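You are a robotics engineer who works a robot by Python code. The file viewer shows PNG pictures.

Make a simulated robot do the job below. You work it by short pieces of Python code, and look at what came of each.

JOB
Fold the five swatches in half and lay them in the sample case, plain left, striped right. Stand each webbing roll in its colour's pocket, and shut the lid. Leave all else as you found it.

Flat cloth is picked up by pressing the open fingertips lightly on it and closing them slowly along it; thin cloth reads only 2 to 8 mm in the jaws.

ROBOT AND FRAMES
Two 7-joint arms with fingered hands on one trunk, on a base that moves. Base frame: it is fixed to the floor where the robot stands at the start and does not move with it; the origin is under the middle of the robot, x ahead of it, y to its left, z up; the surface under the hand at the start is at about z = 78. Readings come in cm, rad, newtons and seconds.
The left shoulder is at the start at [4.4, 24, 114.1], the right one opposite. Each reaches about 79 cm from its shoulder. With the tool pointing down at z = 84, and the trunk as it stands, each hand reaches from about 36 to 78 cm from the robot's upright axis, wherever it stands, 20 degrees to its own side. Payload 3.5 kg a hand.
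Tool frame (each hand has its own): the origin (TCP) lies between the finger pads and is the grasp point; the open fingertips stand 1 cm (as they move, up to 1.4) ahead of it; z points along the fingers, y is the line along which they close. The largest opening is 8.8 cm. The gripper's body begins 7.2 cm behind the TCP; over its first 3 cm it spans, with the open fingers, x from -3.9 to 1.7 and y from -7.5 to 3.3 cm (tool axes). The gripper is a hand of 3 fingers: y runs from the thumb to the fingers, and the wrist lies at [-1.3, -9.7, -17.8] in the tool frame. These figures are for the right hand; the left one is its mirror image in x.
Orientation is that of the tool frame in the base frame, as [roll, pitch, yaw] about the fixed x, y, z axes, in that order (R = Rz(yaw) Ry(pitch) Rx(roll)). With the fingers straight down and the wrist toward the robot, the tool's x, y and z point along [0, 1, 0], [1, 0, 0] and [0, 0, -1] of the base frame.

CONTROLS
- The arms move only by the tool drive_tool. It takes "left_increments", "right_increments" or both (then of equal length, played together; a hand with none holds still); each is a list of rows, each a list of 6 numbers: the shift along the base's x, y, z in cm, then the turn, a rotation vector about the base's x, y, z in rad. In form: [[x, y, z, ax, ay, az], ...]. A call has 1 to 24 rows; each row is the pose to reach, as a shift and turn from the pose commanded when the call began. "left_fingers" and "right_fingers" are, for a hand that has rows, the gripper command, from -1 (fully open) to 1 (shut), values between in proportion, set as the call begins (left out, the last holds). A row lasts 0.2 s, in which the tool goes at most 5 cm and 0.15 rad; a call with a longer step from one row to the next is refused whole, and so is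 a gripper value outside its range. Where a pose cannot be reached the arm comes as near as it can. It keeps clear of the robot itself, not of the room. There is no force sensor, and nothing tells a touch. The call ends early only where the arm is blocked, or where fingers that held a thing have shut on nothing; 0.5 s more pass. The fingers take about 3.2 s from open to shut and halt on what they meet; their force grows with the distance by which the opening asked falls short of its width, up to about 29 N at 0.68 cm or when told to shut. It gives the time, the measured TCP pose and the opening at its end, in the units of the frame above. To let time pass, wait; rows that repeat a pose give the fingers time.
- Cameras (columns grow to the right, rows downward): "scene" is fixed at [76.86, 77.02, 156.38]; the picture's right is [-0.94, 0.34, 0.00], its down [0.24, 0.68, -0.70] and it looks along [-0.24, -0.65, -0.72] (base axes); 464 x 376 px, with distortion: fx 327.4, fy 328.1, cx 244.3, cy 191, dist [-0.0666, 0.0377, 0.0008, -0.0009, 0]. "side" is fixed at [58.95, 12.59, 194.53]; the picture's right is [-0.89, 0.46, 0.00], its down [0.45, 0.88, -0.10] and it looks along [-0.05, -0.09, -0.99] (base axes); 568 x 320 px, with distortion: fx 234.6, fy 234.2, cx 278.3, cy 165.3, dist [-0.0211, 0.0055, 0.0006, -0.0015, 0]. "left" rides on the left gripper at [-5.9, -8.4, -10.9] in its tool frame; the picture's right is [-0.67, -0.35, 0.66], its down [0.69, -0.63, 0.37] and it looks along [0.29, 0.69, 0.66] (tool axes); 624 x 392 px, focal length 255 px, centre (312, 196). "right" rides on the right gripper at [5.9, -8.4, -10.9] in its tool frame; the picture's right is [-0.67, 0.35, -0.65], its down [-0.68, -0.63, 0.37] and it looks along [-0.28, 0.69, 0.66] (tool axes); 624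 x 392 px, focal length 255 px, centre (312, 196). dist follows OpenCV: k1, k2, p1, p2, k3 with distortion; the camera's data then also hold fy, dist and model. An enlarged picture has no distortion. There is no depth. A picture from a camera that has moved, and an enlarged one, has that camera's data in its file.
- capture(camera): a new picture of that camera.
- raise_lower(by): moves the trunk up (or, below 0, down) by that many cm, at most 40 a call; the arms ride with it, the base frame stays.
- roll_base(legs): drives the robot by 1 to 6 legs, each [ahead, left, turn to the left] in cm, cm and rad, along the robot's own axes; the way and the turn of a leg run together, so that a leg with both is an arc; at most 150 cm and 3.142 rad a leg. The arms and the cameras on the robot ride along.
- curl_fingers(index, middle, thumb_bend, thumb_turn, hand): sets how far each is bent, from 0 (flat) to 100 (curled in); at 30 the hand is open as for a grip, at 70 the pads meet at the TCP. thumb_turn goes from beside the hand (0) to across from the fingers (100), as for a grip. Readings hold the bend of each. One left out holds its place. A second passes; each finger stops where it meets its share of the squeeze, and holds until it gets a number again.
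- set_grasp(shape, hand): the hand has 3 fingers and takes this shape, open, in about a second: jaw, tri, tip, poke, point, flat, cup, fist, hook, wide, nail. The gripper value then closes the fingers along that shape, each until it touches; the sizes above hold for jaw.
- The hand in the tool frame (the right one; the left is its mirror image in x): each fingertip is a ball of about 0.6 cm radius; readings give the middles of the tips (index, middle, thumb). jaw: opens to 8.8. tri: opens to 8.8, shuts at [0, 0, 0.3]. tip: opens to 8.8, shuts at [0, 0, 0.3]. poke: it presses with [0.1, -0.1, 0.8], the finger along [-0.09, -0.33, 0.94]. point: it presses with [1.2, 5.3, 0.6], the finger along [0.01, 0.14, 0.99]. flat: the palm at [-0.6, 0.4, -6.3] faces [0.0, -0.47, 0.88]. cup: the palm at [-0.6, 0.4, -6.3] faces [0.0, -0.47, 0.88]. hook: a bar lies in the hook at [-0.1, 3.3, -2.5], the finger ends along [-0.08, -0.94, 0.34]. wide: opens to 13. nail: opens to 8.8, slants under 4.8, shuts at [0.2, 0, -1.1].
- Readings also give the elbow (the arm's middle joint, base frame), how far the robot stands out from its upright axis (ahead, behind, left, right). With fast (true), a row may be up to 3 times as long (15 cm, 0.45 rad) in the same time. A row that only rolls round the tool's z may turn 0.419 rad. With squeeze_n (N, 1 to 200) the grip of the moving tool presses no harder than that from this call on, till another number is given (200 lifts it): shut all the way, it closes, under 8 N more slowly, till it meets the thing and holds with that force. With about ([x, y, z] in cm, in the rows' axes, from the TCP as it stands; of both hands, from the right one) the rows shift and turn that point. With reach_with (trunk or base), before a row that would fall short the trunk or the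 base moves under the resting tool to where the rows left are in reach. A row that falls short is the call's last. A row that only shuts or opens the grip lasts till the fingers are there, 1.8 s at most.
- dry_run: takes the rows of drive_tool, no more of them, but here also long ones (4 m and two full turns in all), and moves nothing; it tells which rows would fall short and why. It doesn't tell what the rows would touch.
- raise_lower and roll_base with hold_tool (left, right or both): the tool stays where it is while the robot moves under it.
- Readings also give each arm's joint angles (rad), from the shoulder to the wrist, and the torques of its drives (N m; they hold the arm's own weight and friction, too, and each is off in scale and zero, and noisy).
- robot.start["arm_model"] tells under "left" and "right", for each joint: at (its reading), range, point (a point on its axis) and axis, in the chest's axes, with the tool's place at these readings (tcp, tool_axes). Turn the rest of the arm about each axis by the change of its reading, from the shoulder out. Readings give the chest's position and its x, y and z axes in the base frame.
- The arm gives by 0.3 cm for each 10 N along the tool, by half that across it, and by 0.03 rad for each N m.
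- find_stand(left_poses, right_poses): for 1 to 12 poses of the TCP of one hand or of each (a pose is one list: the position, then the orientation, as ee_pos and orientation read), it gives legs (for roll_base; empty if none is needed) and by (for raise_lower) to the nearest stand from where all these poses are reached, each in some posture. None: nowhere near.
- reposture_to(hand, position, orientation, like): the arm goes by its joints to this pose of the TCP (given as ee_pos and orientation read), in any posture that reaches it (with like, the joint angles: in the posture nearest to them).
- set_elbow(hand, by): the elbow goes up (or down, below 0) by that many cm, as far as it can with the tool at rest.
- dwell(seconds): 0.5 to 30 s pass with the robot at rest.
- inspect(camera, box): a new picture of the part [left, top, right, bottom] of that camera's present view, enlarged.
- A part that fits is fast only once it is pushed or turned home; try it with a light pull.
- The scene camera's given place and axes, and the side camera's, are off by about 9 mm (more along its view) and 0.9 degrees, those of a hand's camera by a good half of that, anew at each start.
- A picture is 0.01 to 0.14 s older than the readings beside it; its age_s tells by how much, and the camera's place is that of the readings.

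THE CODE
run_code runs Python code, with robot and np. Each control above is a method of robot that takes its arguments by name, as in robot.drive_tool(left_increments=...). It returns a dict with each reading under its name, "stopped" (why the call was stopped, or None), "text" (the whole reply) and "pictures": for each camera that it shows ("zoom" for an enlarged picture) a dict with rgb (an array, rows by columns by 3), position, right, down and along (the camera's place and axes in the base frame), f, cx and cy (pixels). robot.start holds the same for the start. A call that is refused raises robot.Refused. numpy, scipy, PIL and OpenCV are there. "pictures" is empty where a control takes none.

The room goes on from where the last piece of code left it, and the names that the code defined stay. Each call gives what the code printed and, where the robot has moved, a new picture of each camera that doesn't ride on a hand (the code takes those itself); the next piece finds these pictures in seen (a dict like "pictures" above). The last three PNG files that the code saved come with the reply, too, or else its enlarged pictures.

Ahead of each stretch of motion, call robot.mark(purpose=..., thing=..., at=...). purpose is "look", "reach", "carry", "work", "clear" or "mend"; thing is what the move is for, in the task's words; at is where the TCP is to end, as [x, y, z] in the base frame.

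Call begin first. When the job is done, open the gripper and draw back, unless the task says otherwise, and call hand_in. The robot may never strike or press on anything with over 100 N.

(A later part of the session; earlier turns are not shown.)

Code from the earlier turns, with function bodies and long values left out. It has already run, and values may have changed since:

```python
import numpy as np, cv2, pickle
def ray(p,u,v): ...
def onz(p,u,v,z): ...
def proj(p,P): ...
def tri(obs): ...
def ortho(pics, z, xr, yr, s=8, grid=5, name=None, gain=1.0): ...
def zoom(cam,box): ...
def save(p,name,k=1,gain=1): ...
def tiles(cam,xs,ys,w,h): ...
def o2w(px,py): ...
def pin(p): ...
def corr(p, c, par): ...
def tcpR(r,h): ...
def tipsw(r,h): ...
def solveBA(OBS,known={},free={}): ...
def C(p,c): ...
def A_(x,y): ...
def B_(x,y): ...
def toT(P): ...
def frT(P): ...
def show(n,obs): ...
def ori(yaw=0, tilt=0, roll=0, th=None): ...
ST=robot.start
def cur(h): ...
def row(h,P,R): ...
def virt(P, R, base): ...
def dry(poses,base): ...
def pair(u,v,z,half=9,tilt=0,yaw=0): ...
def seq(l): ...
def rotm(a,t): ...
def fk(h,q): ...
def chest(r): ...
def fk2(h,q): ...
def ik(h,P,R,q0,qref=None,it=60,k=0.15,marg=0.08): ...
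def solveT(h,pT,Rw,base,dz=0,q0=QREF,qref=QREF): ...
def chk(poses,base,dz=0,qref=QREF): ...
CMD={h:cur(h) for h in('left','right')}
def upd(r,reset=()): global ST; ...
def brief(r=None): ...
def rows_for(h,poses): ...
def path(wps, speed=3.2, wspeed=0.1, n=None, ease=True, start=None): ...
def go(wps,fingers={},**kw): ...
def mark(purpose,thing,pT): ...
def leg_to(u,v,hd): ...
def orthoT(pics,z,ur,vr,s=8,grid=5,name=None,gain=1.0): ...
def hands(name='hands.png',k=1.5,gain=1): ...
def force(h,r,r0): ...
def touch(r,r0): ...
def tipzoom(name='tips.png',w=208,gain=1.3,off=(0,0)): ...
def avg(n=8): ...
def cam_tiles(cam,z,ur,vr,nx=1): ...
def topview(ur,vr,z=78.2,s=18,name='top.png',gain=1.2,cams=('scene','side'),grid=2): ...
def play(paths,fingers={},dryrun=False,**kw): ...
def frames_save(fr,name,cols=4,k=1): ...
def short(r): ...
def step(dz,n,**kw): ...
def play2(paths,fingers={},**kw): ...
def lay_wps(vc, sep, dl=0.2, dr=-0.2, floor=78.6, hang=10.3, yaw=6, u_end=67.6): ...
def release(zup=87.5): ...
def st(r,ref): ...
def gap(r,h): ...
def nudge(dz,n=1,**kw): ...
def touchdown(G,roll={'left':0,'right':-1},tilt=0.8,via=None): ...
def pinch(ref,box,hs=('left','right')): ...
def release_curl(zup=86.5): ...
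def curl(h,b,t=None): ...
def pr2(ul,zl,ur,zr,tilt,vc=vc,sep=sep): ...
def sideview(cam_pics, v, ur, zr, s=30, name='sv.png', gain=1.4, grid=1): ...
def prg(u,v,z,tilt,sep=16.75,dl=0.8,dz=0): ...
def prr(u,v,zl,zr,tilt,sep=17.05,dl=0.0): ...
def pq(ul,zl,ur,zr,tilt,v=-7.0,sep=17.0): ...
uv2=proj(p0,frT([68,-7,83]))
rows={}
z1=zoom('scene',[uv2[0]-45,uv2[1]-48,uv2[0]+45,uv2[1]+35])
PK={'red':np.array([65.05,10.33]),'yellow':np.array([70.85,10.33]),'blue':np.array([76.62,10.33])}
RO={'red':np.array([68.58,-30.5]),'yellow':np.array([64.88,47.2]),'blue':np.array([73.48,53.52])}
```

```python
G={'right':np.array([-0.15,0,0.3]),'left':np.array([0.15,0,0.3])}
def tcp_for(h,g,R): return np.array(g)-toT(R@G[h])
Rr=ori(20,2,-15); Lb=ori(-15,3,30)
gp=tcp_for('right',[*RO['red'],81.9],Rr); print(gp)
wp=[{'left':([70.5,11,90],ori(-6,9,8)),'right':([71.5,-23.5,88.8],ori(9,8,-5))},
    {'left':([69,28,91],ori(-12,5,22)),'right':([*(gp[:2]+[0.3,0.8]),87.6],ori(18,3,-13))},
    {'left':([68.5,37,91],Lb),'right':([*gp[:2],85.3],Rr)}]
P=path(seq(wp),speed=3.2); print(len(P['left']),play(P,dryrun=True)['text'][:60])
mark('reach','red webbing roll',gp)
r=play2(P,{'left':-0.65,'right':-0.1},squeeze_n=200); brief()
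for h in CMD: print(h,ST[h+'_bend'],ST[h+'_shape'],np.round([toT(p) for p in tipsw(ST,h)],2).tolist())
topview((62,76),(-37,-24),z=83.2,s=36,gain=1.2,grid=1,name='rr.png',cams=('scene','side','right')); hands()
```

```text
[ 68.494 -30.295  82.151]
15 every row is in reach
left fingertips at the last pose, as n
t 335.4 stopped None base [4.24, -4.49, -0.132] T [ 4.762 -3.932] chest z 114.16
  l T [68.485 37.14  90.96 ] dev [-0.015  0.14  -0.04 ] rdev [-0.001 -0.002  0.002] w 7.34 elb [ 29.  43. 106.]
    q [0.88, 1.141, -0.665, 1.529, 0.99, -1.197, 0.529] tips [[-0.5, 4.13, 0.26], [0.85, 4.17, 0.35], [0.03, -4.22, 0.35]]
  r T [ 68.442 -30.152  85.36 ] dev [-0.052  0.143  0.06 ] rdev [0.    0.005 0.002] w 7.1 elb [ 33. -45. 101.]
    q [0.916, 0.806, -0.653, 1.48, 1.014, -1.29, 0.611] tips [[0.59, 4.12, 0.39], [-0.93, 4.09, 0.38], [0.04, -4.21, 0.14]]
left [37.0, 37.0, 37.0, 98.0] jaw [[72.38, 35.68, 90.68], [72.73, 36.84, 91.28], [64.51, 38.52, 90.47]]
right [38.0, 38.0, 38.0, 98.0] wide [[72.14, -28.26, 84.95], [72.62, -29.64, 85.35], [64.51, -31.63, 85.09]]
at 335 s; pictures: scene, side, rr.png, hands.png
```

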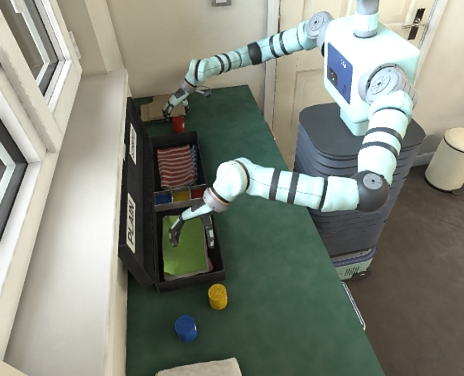

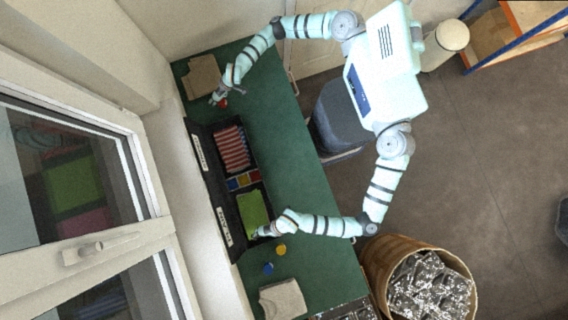

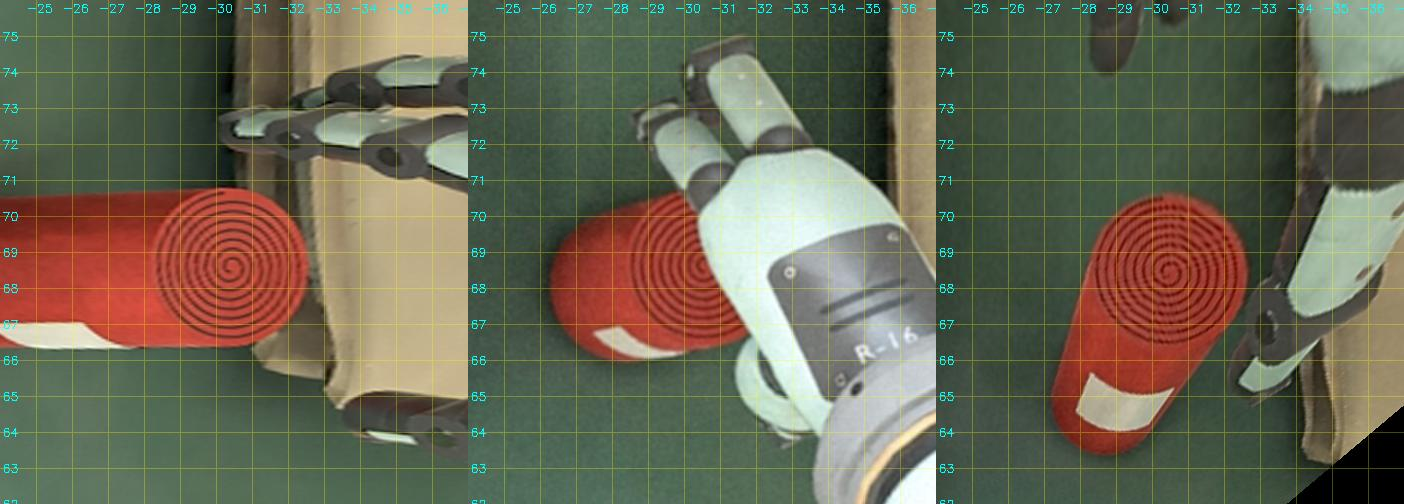

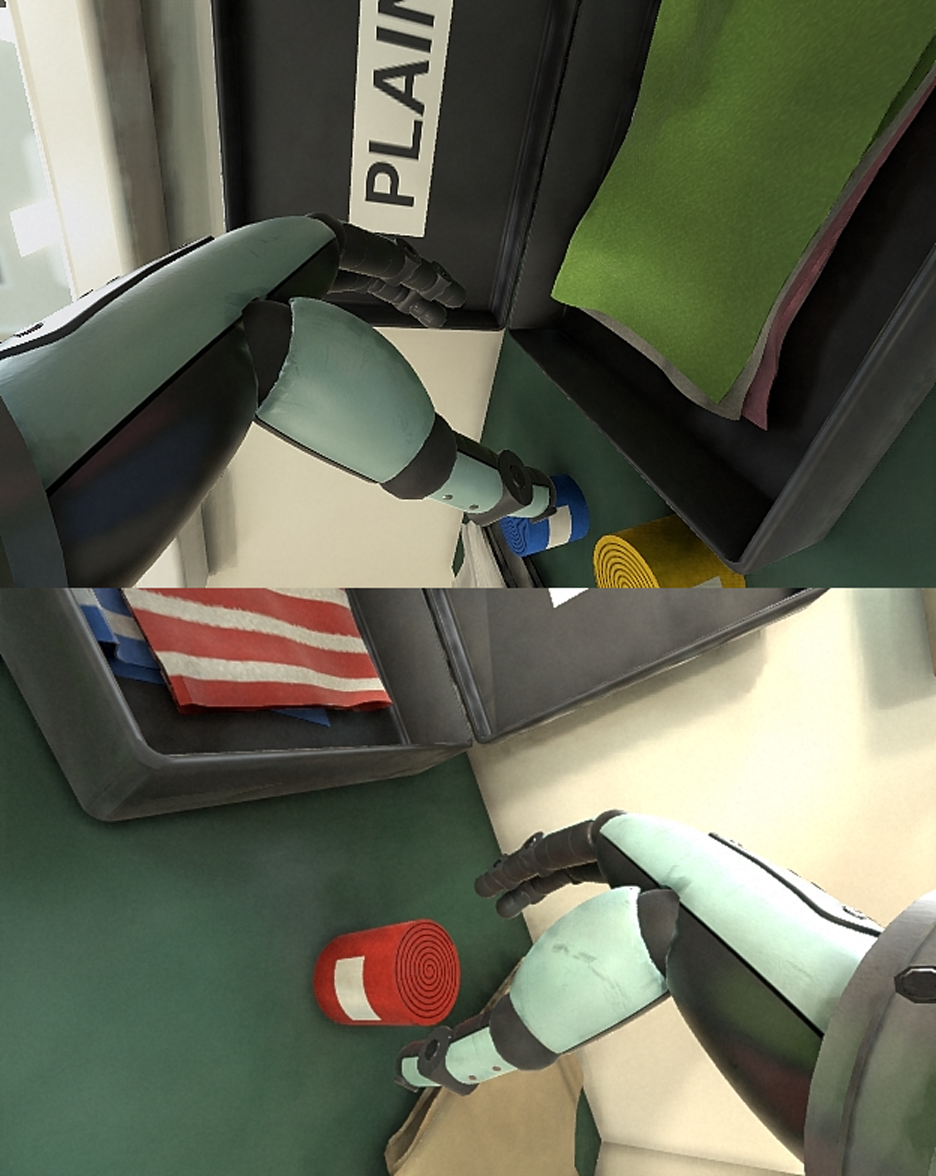

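```python
gp=tcp_for('right',[68.53,-30.48,81.85],Rr)-[-0.05,0.14,0.05]
rows=[([*gp[:2],z],Rr) for z in(84.0,82.7,gp[2],gp[2],gp[2],gp[2],gp[2])]
r=play2({'right':rows},{'right':1},squeeze_n=12); brief()
print(ST['right_bend'],np.round([toT(p) for p in tipsw(ST,'right')],2).tolist())
topview((62,76),(-37,-24),z=83.2,s=36,gain=1.2,grid=1,name='rr.png',cams=('scene','side','right'))
zz=zoom('right',[200,170,420,310]); save(zz['rgb'],'z2.png',1.5,1.1)
```

```text
t 337.2 stopped None base [4.24, -4.49, -0.132] T [ 4.762 -3.932] chest z 114.16
  l T [68.485 37.14  90.95 ] dev [-0.015  0.14  -0.05 ] rdev [-0.001 -0.002  0.002] w 7.34 elb [ 29.  43. 106.]
    q [0.88, 1.141, -0.665, 1.527, 0.99, -1.199, 0.529] tips [[-0.5, 4.13, 0.26], [0.85, 4.17, 0.35], [0.03, -4.22, 0.35]]
  r T [ 68.484 -30.247  82.1  ] dev [-0.01   0.167  0.049] rdev [-0.001 -0.002  0.001] w 3.88 elb [ 32. -45.  99.]
    q [0.88, 0.773, -0.672, 1.429, 0.935, -1.199, 0.583] tips [[0.47, 2.28, 0.45], [-0.9, 2.53, 0.29], [-0.06, -2.91, 0.33]]
[54.0, 53.0, 50.0, 100.0] [[70.52, -29.12, 81.62], [71.18, -30.24, 82.14], [65.82, -31.4, 81.69]]
at 337 s; pictures: scene, side, rr.png, z2.png
```

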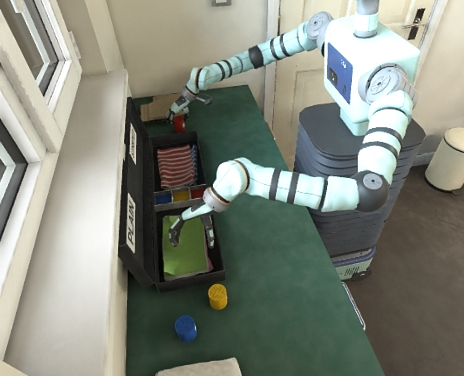

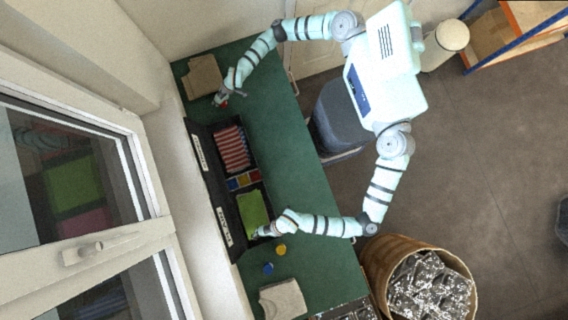

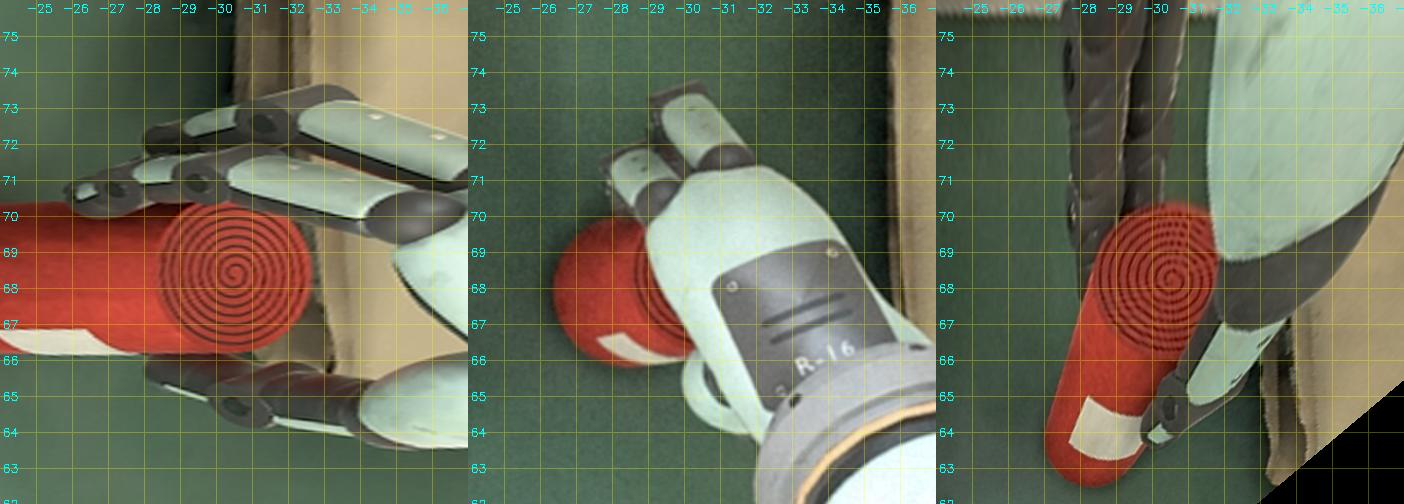

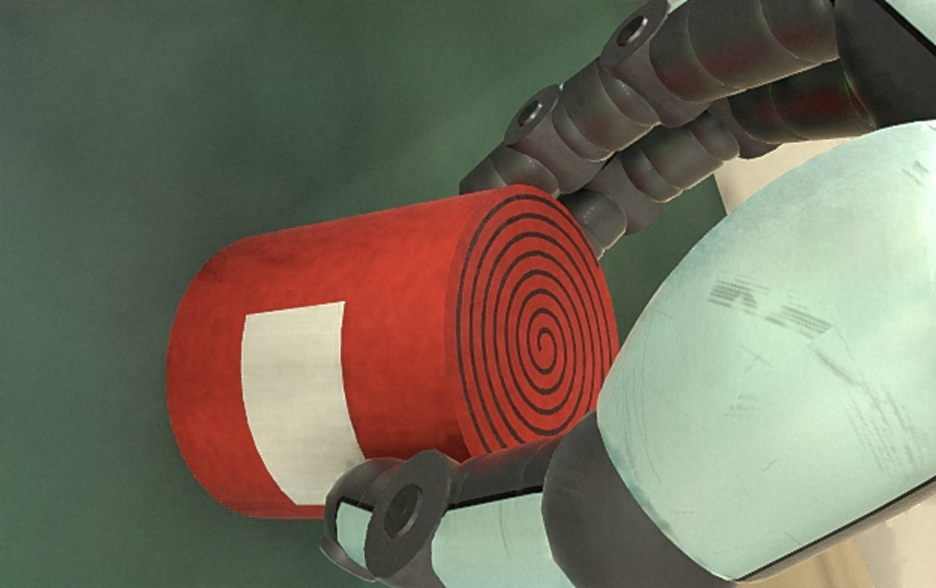

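```python
def inhand(h,topT,r=None):
    r=r or ST; return tcpR(r,h).T@(frT(topT)-np.array(r[h+'_ee_pos']))
red_in=inhand('right',[68.3,-30.52,83.2]); print(red_in)
Rp_=ori(58,2,-15)
def tcp_top(top,R,off): return np.array(top)-toT(R@off)
tp=tcp_top([*PK['red'],85.0],Rp_,red_in); print(tp)
bp=tcp_for('left',[*RO['blue'],81.85],Lb); print(bp)
sh=11.0
L0=toT(CMD['left'][0])
wp=[{'left':(L0,Lb),'right':([68.4,-30.3,85.5],Rr)},
    {'left':(L0+[0.5,0.6,-0.3],Lb),'right':([67.8,-26.5,89.3],ori(25,2,-15))},
    {'left':([71.3,40,89.7],Lb),'right':([66.2,-13,90.2],ori(43,2,-15))},
    {'left':([bp[0]-0.5,bp[1]-sh,88.3],Lb),'right':([tp[0],tp[1]-sh,89.6],Rp_)}]
P=path(seq(wp),speed=3.0); print(len(P['left']),play(P,dryrun=True)['text'][:60])
mark('carry','red webbing roll',tp)
r=play(P); brief()
if not r['stopped']:
    r=upd(robot.roll_base(legs=[leg_to(4.6,-3.93+sh,0)]),('left','right')); brief()
hands(gain=1.2)
```

```text
[-0.473 -0.229 -1.021]
[65.025 10.657 83.9  ]
[73.392 53.254 82.034]
16 every row is in reach
left fingertips at the last pose, as n
t 341.3 stopped None base [4.24, -4.49, -0.132] T [ 4.762 -3.932] chest z 114.2
  l T [72.951 42.462 88.25 ] dev [ 0.059  0.209 -0.05 ] rdev [-0.001 -0.002  0.002] w 7.34 elb [ 32.  41. 106.]
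    q [0.96, 1.038, -0.693, 1.138, 1.014, -0.955, 0.204] tips [[-0.5, 4.13, 0.26], [0.85, 4.17, 0.35], [0.03, -4.22, 0.35]]
  r T [64.973 -0.201 89.65 ] dev [-0.052  0.142  0.05 ] rdev [0.006 0.001 0.002] w 3.67 elb [ 39. -30. 102.]
    q [1.227, 0.356, -0.845, 1.347, 1.161, -1.29, 0.307] tips [[0.53, 2.23, 0.35], [-0.84, 2.42, 0.31], [0.02, -2.65, 0.2]]
t 342.9 stopped None base [5.22, 6.09, -0.126] T [4.427 6.689] chest z 114.2
  l T [72.378 54.182 88.13 ] dev [0. 0. 0.] rdev [0. 0. 0.] w 7.34 elb [ 31.  52. 106.]
    q [0.96, 1.038, -0.693, 1.136, 1.014, -0.953, 0.204] tips [[-0.5, 4.13, 0.26], [0.85, 4.17, 0.35], [0.03, -4.22, 0.35]]
  r T [64.811 11.378 89.6  ] dev [0. 0. 0.] rdev [0. 0. 0.] w 3.58 elb [ 40. -19. 102.]
    q [1.229, 0.354, -0.846, 1.344, 1.161, -1.292, 0.307] tips [[0.47, 2.34, 0.36], [-0.84, 2.42, 0.31], [0.19, -2.62, 0.33]]
at 343 s; pictures: scene, side, hands.png
```

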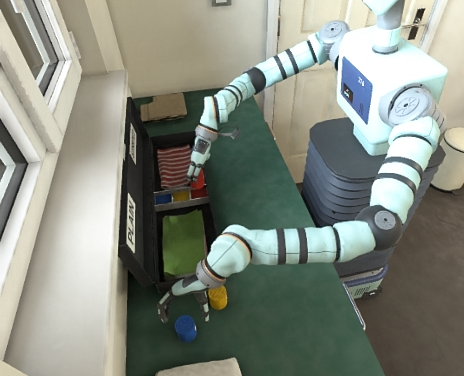

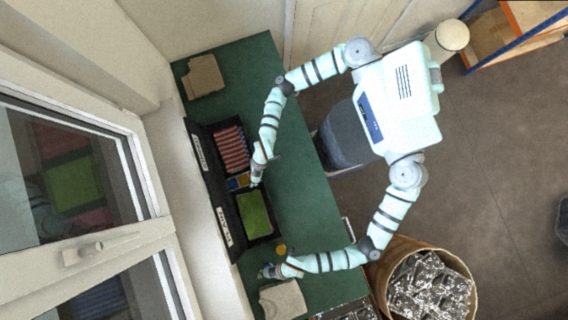

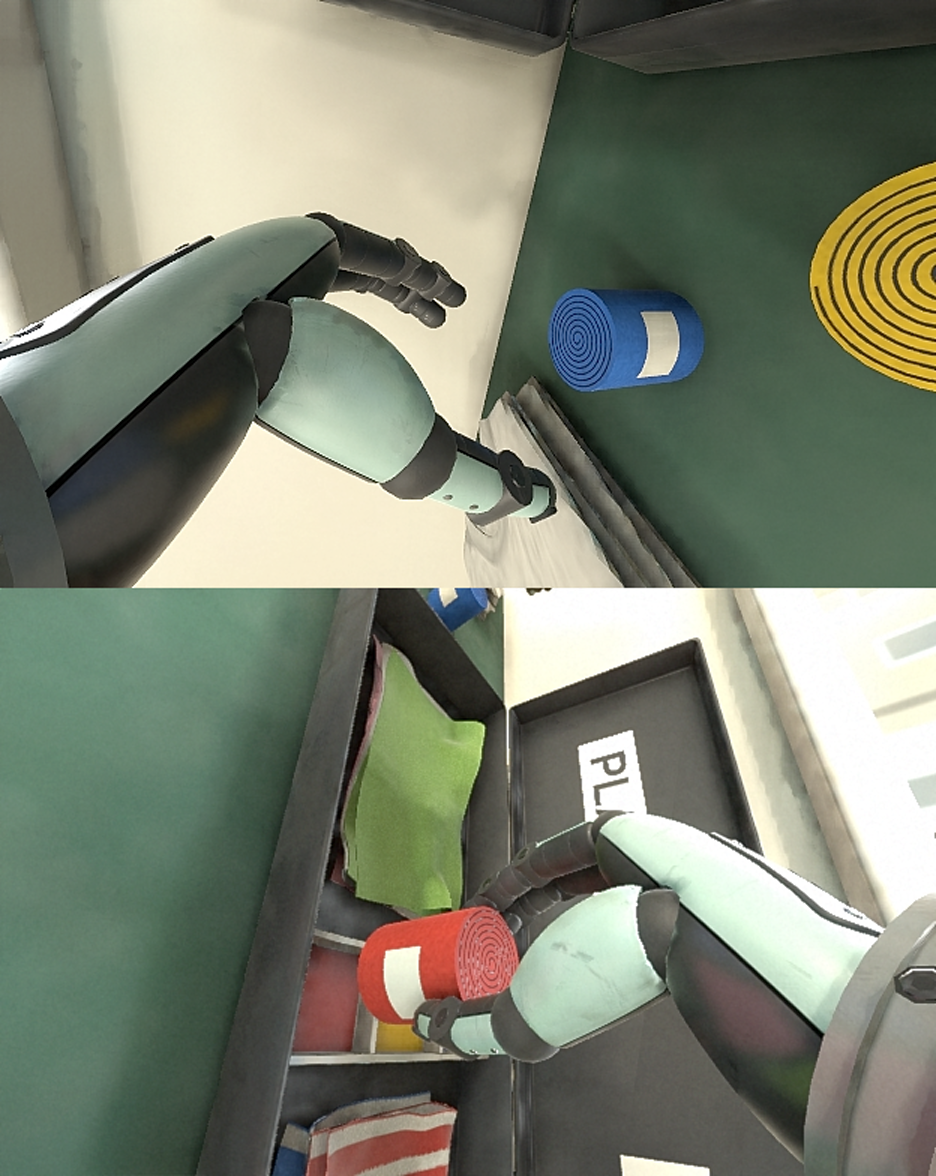

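```python
def overlay(pic,cyls=(),polys=(),k=1.5,gain=1.2):
    im=np.clip(cv2.resize(np.ascontiguousarray(pic['rgb']),None,fx=k,fy=k,interpolation=cv2.INTER_CUBIC)*gain,0,255).astype(np.uint8)
    def line(P,col):
        uv=(proj(pic,np.array([frT(p) for p in P]))+0.5)*k-0.5
        cv2.polylines(im,[np.round(uv*16).astype(np.int32)],False,col,1,cv2.LINE_AA,4)
    a=np.linspace(0,2*np.pi,49)
    for top,ax in cyls:
        ax=np.array(ax)/np.linalg.norm(ax); e1=np.cross(ax,[0,1,0]); e1/=np.linalg.norm(e1); e2=np.cross(ax,e1)
        for d in(0,5.2): line(np.array(top)-ax*d+2.2*(np.outer(np.cos(a),e1)+np.outer(np.sin(a),e2)),(0,255,255))
    for P in polys: line(P,(255,0,255))
    return im
def pocket(c,z=81.3,w=2.68): 
    u,v=PK[c]; return np.array([[u-w,v-w,z],[u+w,v-w,z],[u+w,v+w,z],[u-w,v+w,z],[u-w,v-w,z]])
def zoom_at(cam,PT,w,h=None):
    p=C(robot.capture(camera=cam)['pictures'][cam],cam); uv=proj(p,frT(PT)); H,W=p['rgb'].shape[:2]; h=h or w
    x=np.clip(uv[0]-w/2,0,W-w); y=np.clip(uv[1]-h/2,0,H-h)
    return C(zoom(cam,[x,y,x+w,y+h]),cam)
def rollview(h,off,axt,c,name='rv.png',extra=()):
    R=tcpR(ST,h); top=toT(np.array(ST[h+'_ee_pos'])+R@off); ax=toT(R@axt); print('top',top,'axis',ax,'bottom',top-5.2*ax)
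    ctr=(top+np.array([*PK[c],80]))/2
    ims=[overlay(zoom_at(cam,ctr,w),[(top,ax)]+list(extra),[pocket(c)]) for cam,w in(('scene',56),('side',36),(h,230))]
    H=600; save(np.hstack([cv2.resize(i,(H,H)) for i in ims]),name)
red_ax=Rr.T@np.array([0,0,1.0])
rollview('right',red_in,red_ax,'red')
topview((66,80),(46,60),z=83.2,s=36,gain=1.1,grid=1,name='rl.png',cams=('scene','left'))
```

```text
top [64.84  11.053 90.701] axis [0.001 0.002 1.   ] bottom [64.835 11.043 85.501]
at 343 s; pictures: rv.png, rl.png
```

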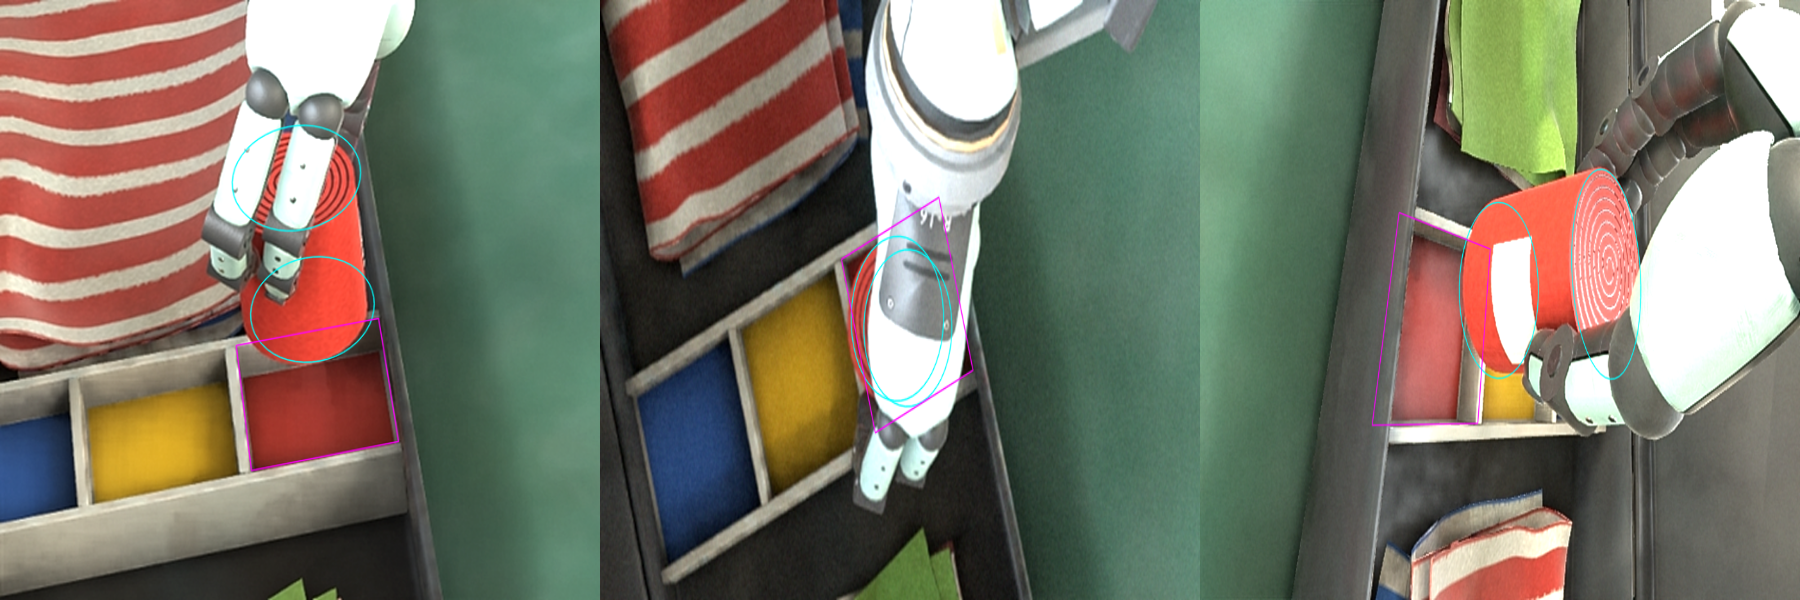

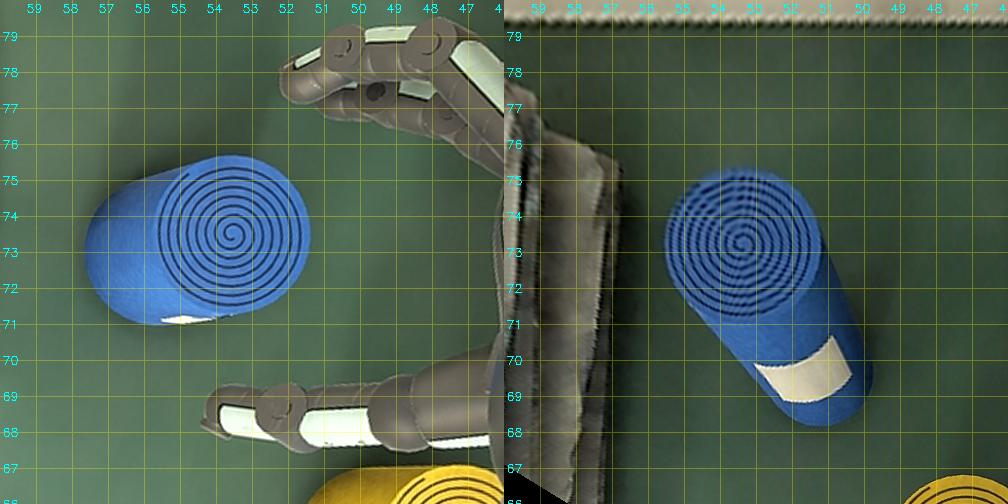

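```python
tp=tcp_top([64.92,10.33,85.0],Rp_,red_in)-[-0.05,0.12,0.04]
bp=tcp_for('left',[73.37,53.44,81.85],Lb)-[0.04,0.15,-0.04]
wp=[{'left':(bp+[-0.3,0.2,4.8],Lb),'right':(tp+[0,0.1,4.2],Rp_)},{'left':(bp+[0,0,3.1],Lb),'right':(tp+[0,0,1.9],Rp_)}]
r=play(path(seq(wp),speed=1.3)); ref=r; brief()
rollview('right',red_in,red_ax,'red')
```

```text
t 344.9 stopped None base [5.22, 6.07, -0.126] T [4.43  6.669] chest z 114.2
  l T [73.217 52.865 85.34 ] dev [-0.025 -0.159  0.166] rdev [-0.001 -0.002  0.002] w 7.34 elb [ 32.  50. 104.]
    q [0.962, 0.967, -0.712, 1.058, 0.955, -0.887, 0.183] tips [[-0.5, 4.13, 0.26], [0.85, 4.17, 0.35], [0.03, -4.22, 0.35]]
  r T [64.959 10.348 85.8  ] dev [ 0.014 -0.189  0.04 ] rdev [0.001 0.002 0.002] w 3.55 elb [ 39. -19. 101.]
    q [1.168, 0.347, -0.866, 1.309, 1.096, -1.204, 0.26] tips [[0.47, 2.34, 0.36], [-0.84, 2.42, 0.31], [0.07, -2.69, 0.34]]
top [64.986 10.02  86.9  ] axis [ 0.002 -0.001  1.   ] bottom [64.977 10.024 81.7  ]
at 345 s; pictures: scene, side, rv.png
```

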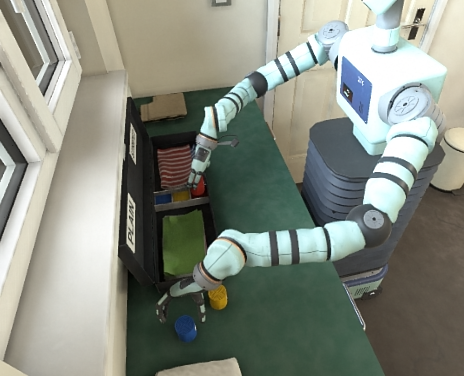

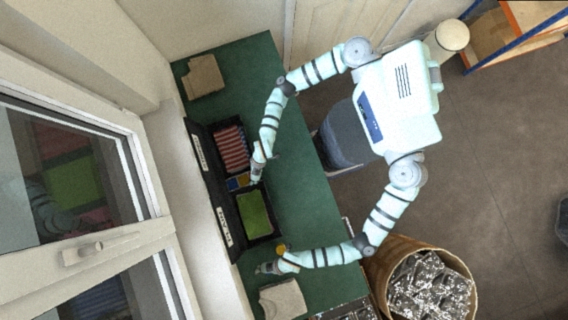

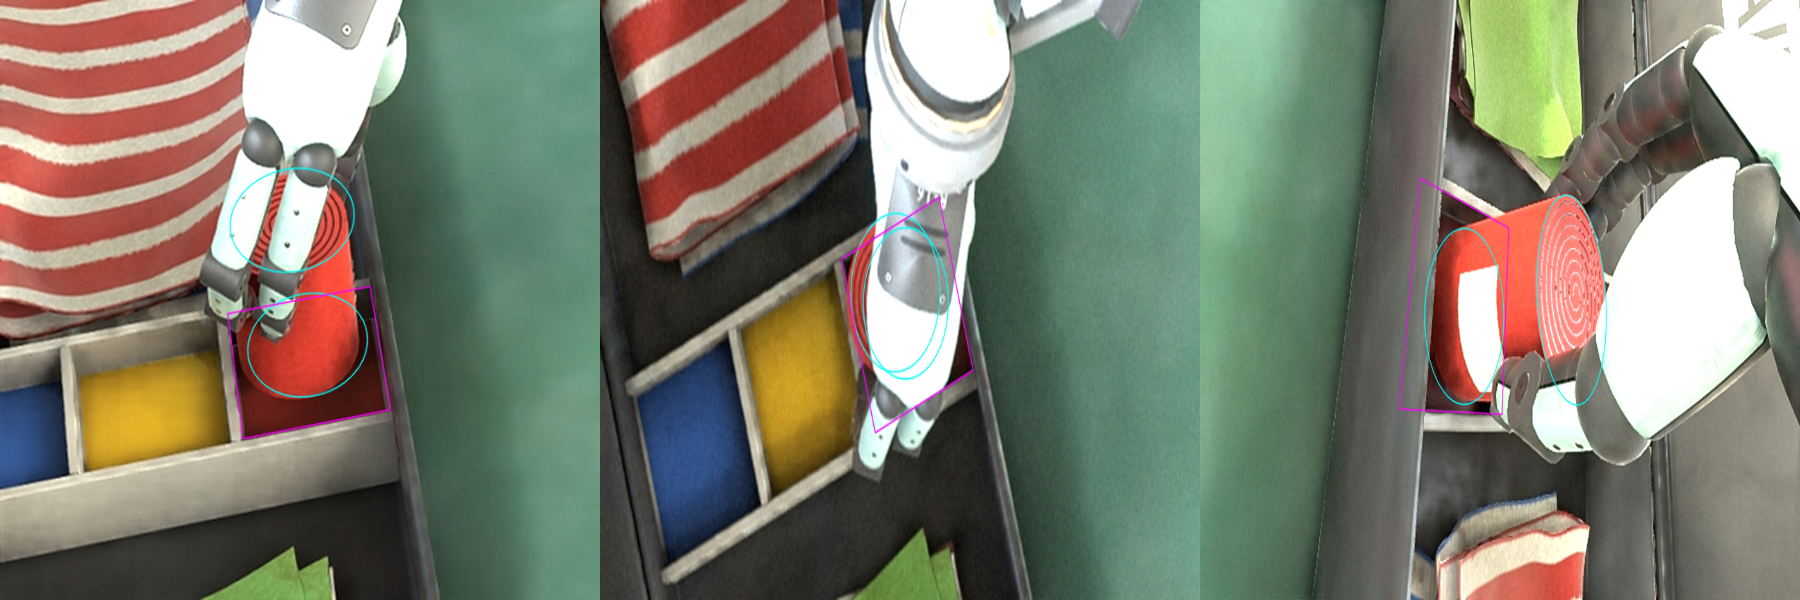

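```python
tp=tp+[-0.22,0.28,0]
bp=tcp_for('left',[73.37,53.44,81.85],Lb)-[-0.03,-0.16,0.16]
Lr=[([*bp[:2],z],Lb) for z in(83.9,82.6,bp[2],bp[2],bp[2],bp[2],bp[2])]
Rw=[(tp+[0,0,dz],Rp_) for dz in(1.85,1.5,1.0,0.55,0.2,0.0,-0.05)]
r=play({'left':Lr,'right':Rw},{'left':1},squeeze_n=12); brief()
print('force',force('right',r,ref), ST['left_bend'],np.round([toT(p) for p in tipsw(ST,'left')],2).tolist())
rollview('right',red_in,red_ax,'red')
topview((66,80),(46,60),z=83.2,s=36,gain=1.1,grid=1,name='rl.png',cams=('scene','side','left'))
```

```text
t 346.8 stopped None base [5.22, 6.07, -0.126] T [4.43  6.669] chest z 114.2
  l T [73.274 53.134 81.99 ] dev [-0.038 -0.2    0.116] rdev [-0.001 -0.002  0.002] w 3.83 elb [ 32.  49. 103.]
    q [0.944, 0.913, -0.726, 0.965, 0.908, -0.791, 0.143] tips [[-0.47, 2.37, 0.29], [0.89, 2.26, 0.32], [0.0, -2.74, 0.25]]
  r T [64.721 10.722 83.89 ] dev [-0.004 -0.095  0.08 ] rdev [0.001 0.002 0.002] w 3.54 elb [ 38. -19. 100.]
    q [1.145, 0.326, -0.881, 1.281, 1.056, -1.161, 0.244] tips [[0.47, 2.34, 0.36], [-0.84, 2.42, 0.31], [-0.04, -2.73, 0.32]]
force [0.423 0.64  1.447] [55.0, 54.0, 52.0, 100.0] [[75.49, 52.21, 81.62], [75.7, 53.39, 82.26], [70.69, 54.02, 81.64]]
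top [64.748 10.394 84.99 ] axis [ 0.002 -0.001  1.   ] bottom [64.739 10.397 79.79 ]
at 347 s; pictures: scene, side, rv.png, rl.png
```

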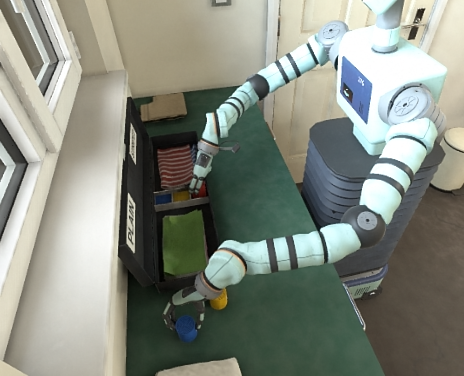

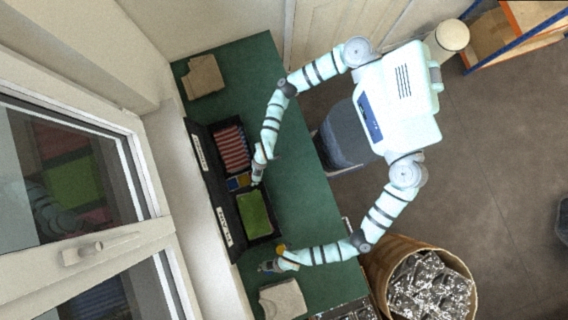

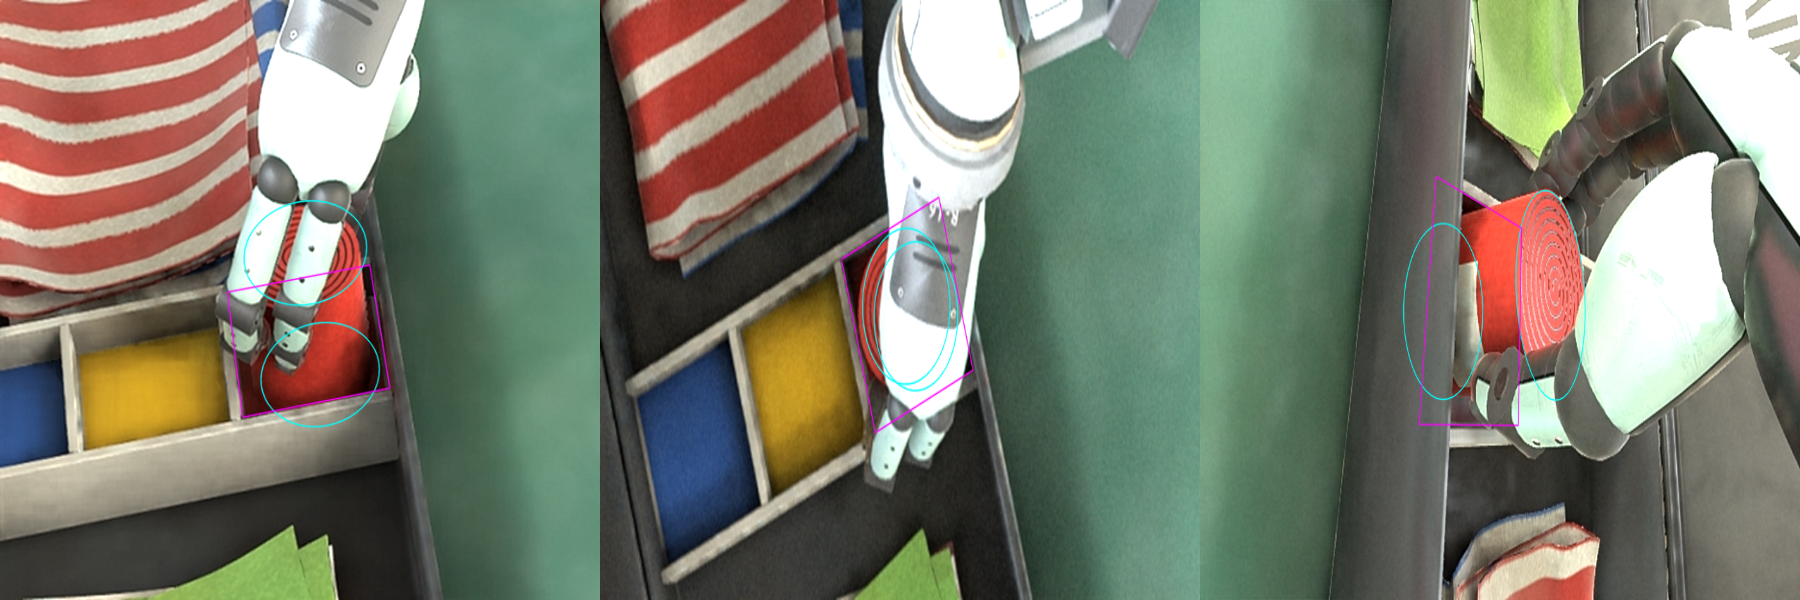

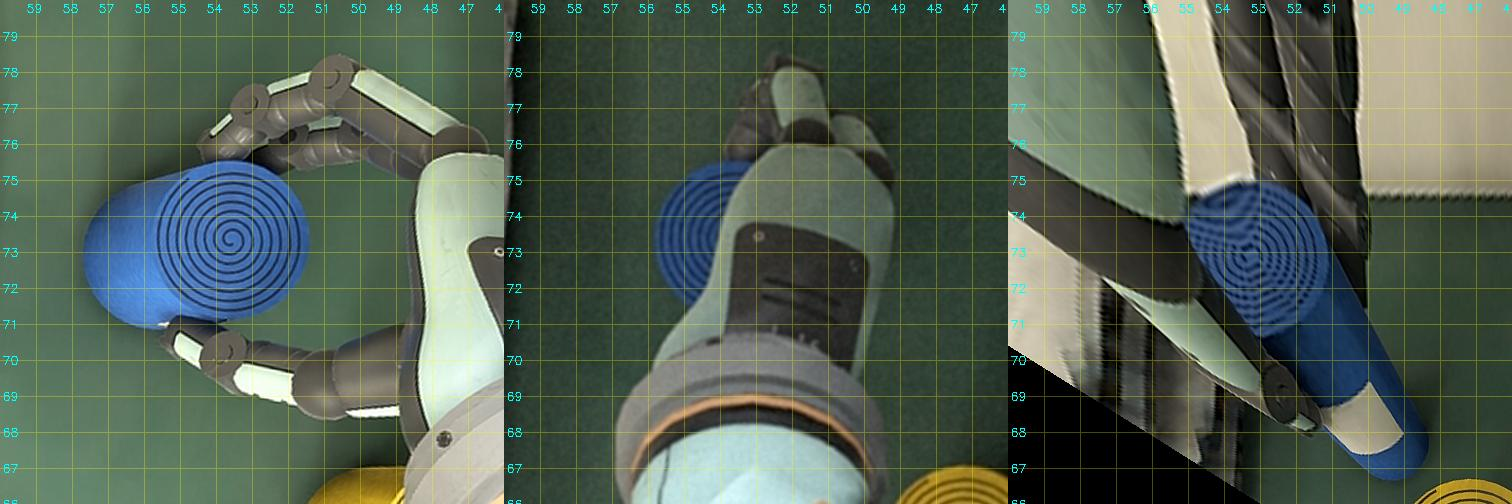

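```python
blue_in=inhand('left',[73.22,53.45,83.15]); blue_ax=tcpR(ST,'left').T@np.array([0,0,1.0])
L0=toT(CMD['left'][0]); R0=toT(CMD['right'][0])
mark('carry','blue webbing roll',[*PK['blue'],84])
r=play({'left':[(L0+[0,0,dz],Lb) for dz in(0.6,2.0,4.0,6.0,7.2)],'right':[(R0+[0,0,-dz],Rp_) for dz in(0.08,0.16,0.24,0.25,0.25)]}); brief()
print('force',force('right',r,ref))
```

```text
t 348.4 stopped None base [5.22, 6.07, -0.126] T [4.43  6.669] chest z 114.21
  l T [73.253 53.142 89.24 ] dev [-0.059 -0.192  0.166] rdev [-0.001 -0.002  0.002] w 3.74 elb [ 32.  51. 106.]
    q [0.993, 1.012, -0.679, 1.108, 1.026, -0.979, 0.176] tips [[-0.59, 2.21, 0.27], [0.89, 2.26, 0.32], [0.0, -2.74, 0.25]]
  r T [64.699 10.739 83.8  ] dev [-0.027 -0.078  0.24 ] rdev [ 0.003  0.    -0.   ] w 3.54 elb [ 38. -19. 100.]
    q [1.143, 0.323, -0.883, 1.276, 1.051, -1.154, 0.243] tips [[0.47, 2.34, 0.36], [-0.88, 2.43, 0.44], [0.04, -2.55, 0.27]]
force [ 0.452 -0.749  6.181]
at 348 s; pictures: scene, side
```

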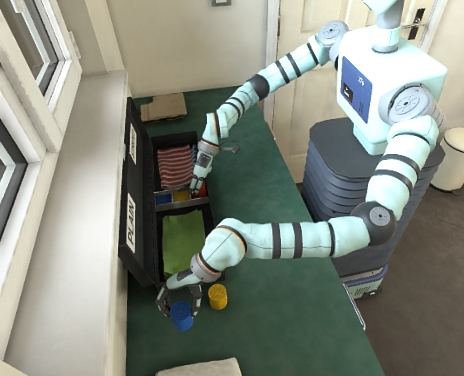

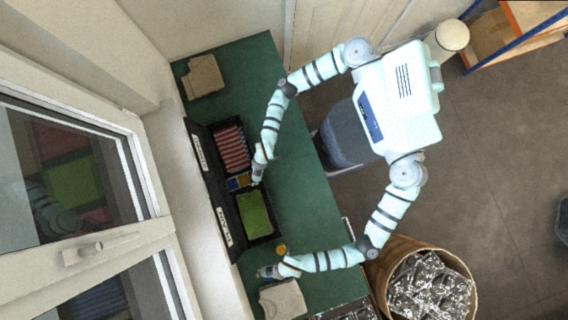

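```python
Lp_=ori(-58,3,30)
tb=tcp_top([*PK['blue'],85.0],Lp_,blue_in)-[-0.04,-0.18,0.14]; print(tb)
R0=toT(CMD['right'][0])
Rrows=[(R0+[0,0,dz],Rp_) for dz in(0.15,0.2,0.3,0.9)]
Rrows+=path({'right':[(R0+[-0.1,-0.2,4],Rp_),([62,2,92.5],ori(45,8,-12)),([57,-12,95],ori(22,22,-6))]},n=14,start={'right':(Rrows[-1][0],Rp_)})['right']
Lrows=path({'left':[([72.6,42,90],ori(-22,3,30)),([73.5,25,90],ori(-44,3,30)),(tb+[-0.4,2.0,4.8],Lp_),(tb+[0,0,2.3],Lp_)]},n=18)['left']
P={'left':Lrows,'right':Rrows}; print(play(P,dryrun=True)['text'][:100])
print(np.round([np.linalg.norm(a[0]-b[0]) for a,b in zip(Lrows,Rrows)],0), np.round(np.linalg.norm(np.diff([a[0] for a in Lrows],axis=0),axis=1),1))
```

```text
[76.483 10.245 83.7  ]
every row is in reach
left fingertips at the last pose, as now bent (base frame): [[77.7, -1.7, 85.7
[43. 42. 40. 37. 34. 31. 28. 27. 26. 27. 26. 26. 26. 27. 28. 29. 31. 31.] [1.3 2.2 3.  3.1 3.1 3.1 3.1 3.1 3.1 3.1 3.2 3.3 3.2 2.7 1.8 1.4 0.5]
at 348 s; pictures: scene, side
```

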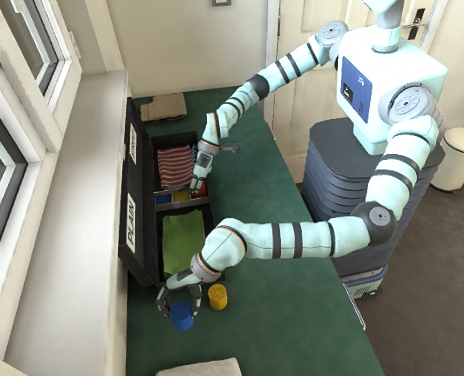

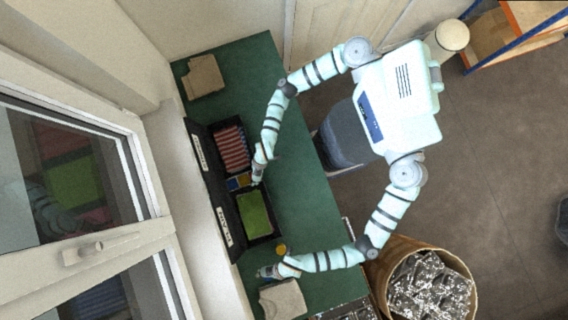

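```python
Lrows=path({'left':[([72.6,42,90],ori(-22,3,30)),([73.5,25,90],ori(-44,3,30)),(tb+[-0.5,2.2,5.2],Lp_),(tb+[0,0,3.6],Lp_)]},n=18)['left']
r=play2({'left':Lrows,'right':Rrows},{'right':0.1}); ref=r; brief()
rollview('left',blue_in,blue_ax,'blue',extra=[(np.array([*PK['red'],85.0]),[0,0,1])]); hands()
```

```text
t 353.2 stopped None base [5.22, 6.07, -0.126] T [4.43  6.669] chest z 114.22
  l T [76.489 10.011 87.42 ] dev [ 0.006 -0.234  0.12 ] rdev [ 0.001 -0.005 -0.002] w 3.69 elb [ 41.  32. 104.]
    q [1.302, 0.354, -0.89, 0.904, 1.051, -0.878, -0.176] tips [[-0.4, 2.31, 0.29], [0.89, 2.26, 0.32], [-0.07, -2.82, 0.26]]
  r T [ 56.992 -12.098  95.01 ] dev [-0.008 -0.098  0.01 ] rdev [-0.001 -0.004 -0.001] w 5.96 elb [ 25. -39.  99.]
    q [0.609, 0.946, -0.428, 2.217, 0.883, -1.321, 0.965] tips [[0.58, 3.5, 0.49], [-0.94, 3.49, 0.41], [0.0, -3.64, 0.19]]
top [76.661 10.275 88.581] axis [-0.004 -0.003  1.   ] bottom [76.683 10.289 83.382]
at 353 s; pictures: scene, side, rv.png, hands.png
```

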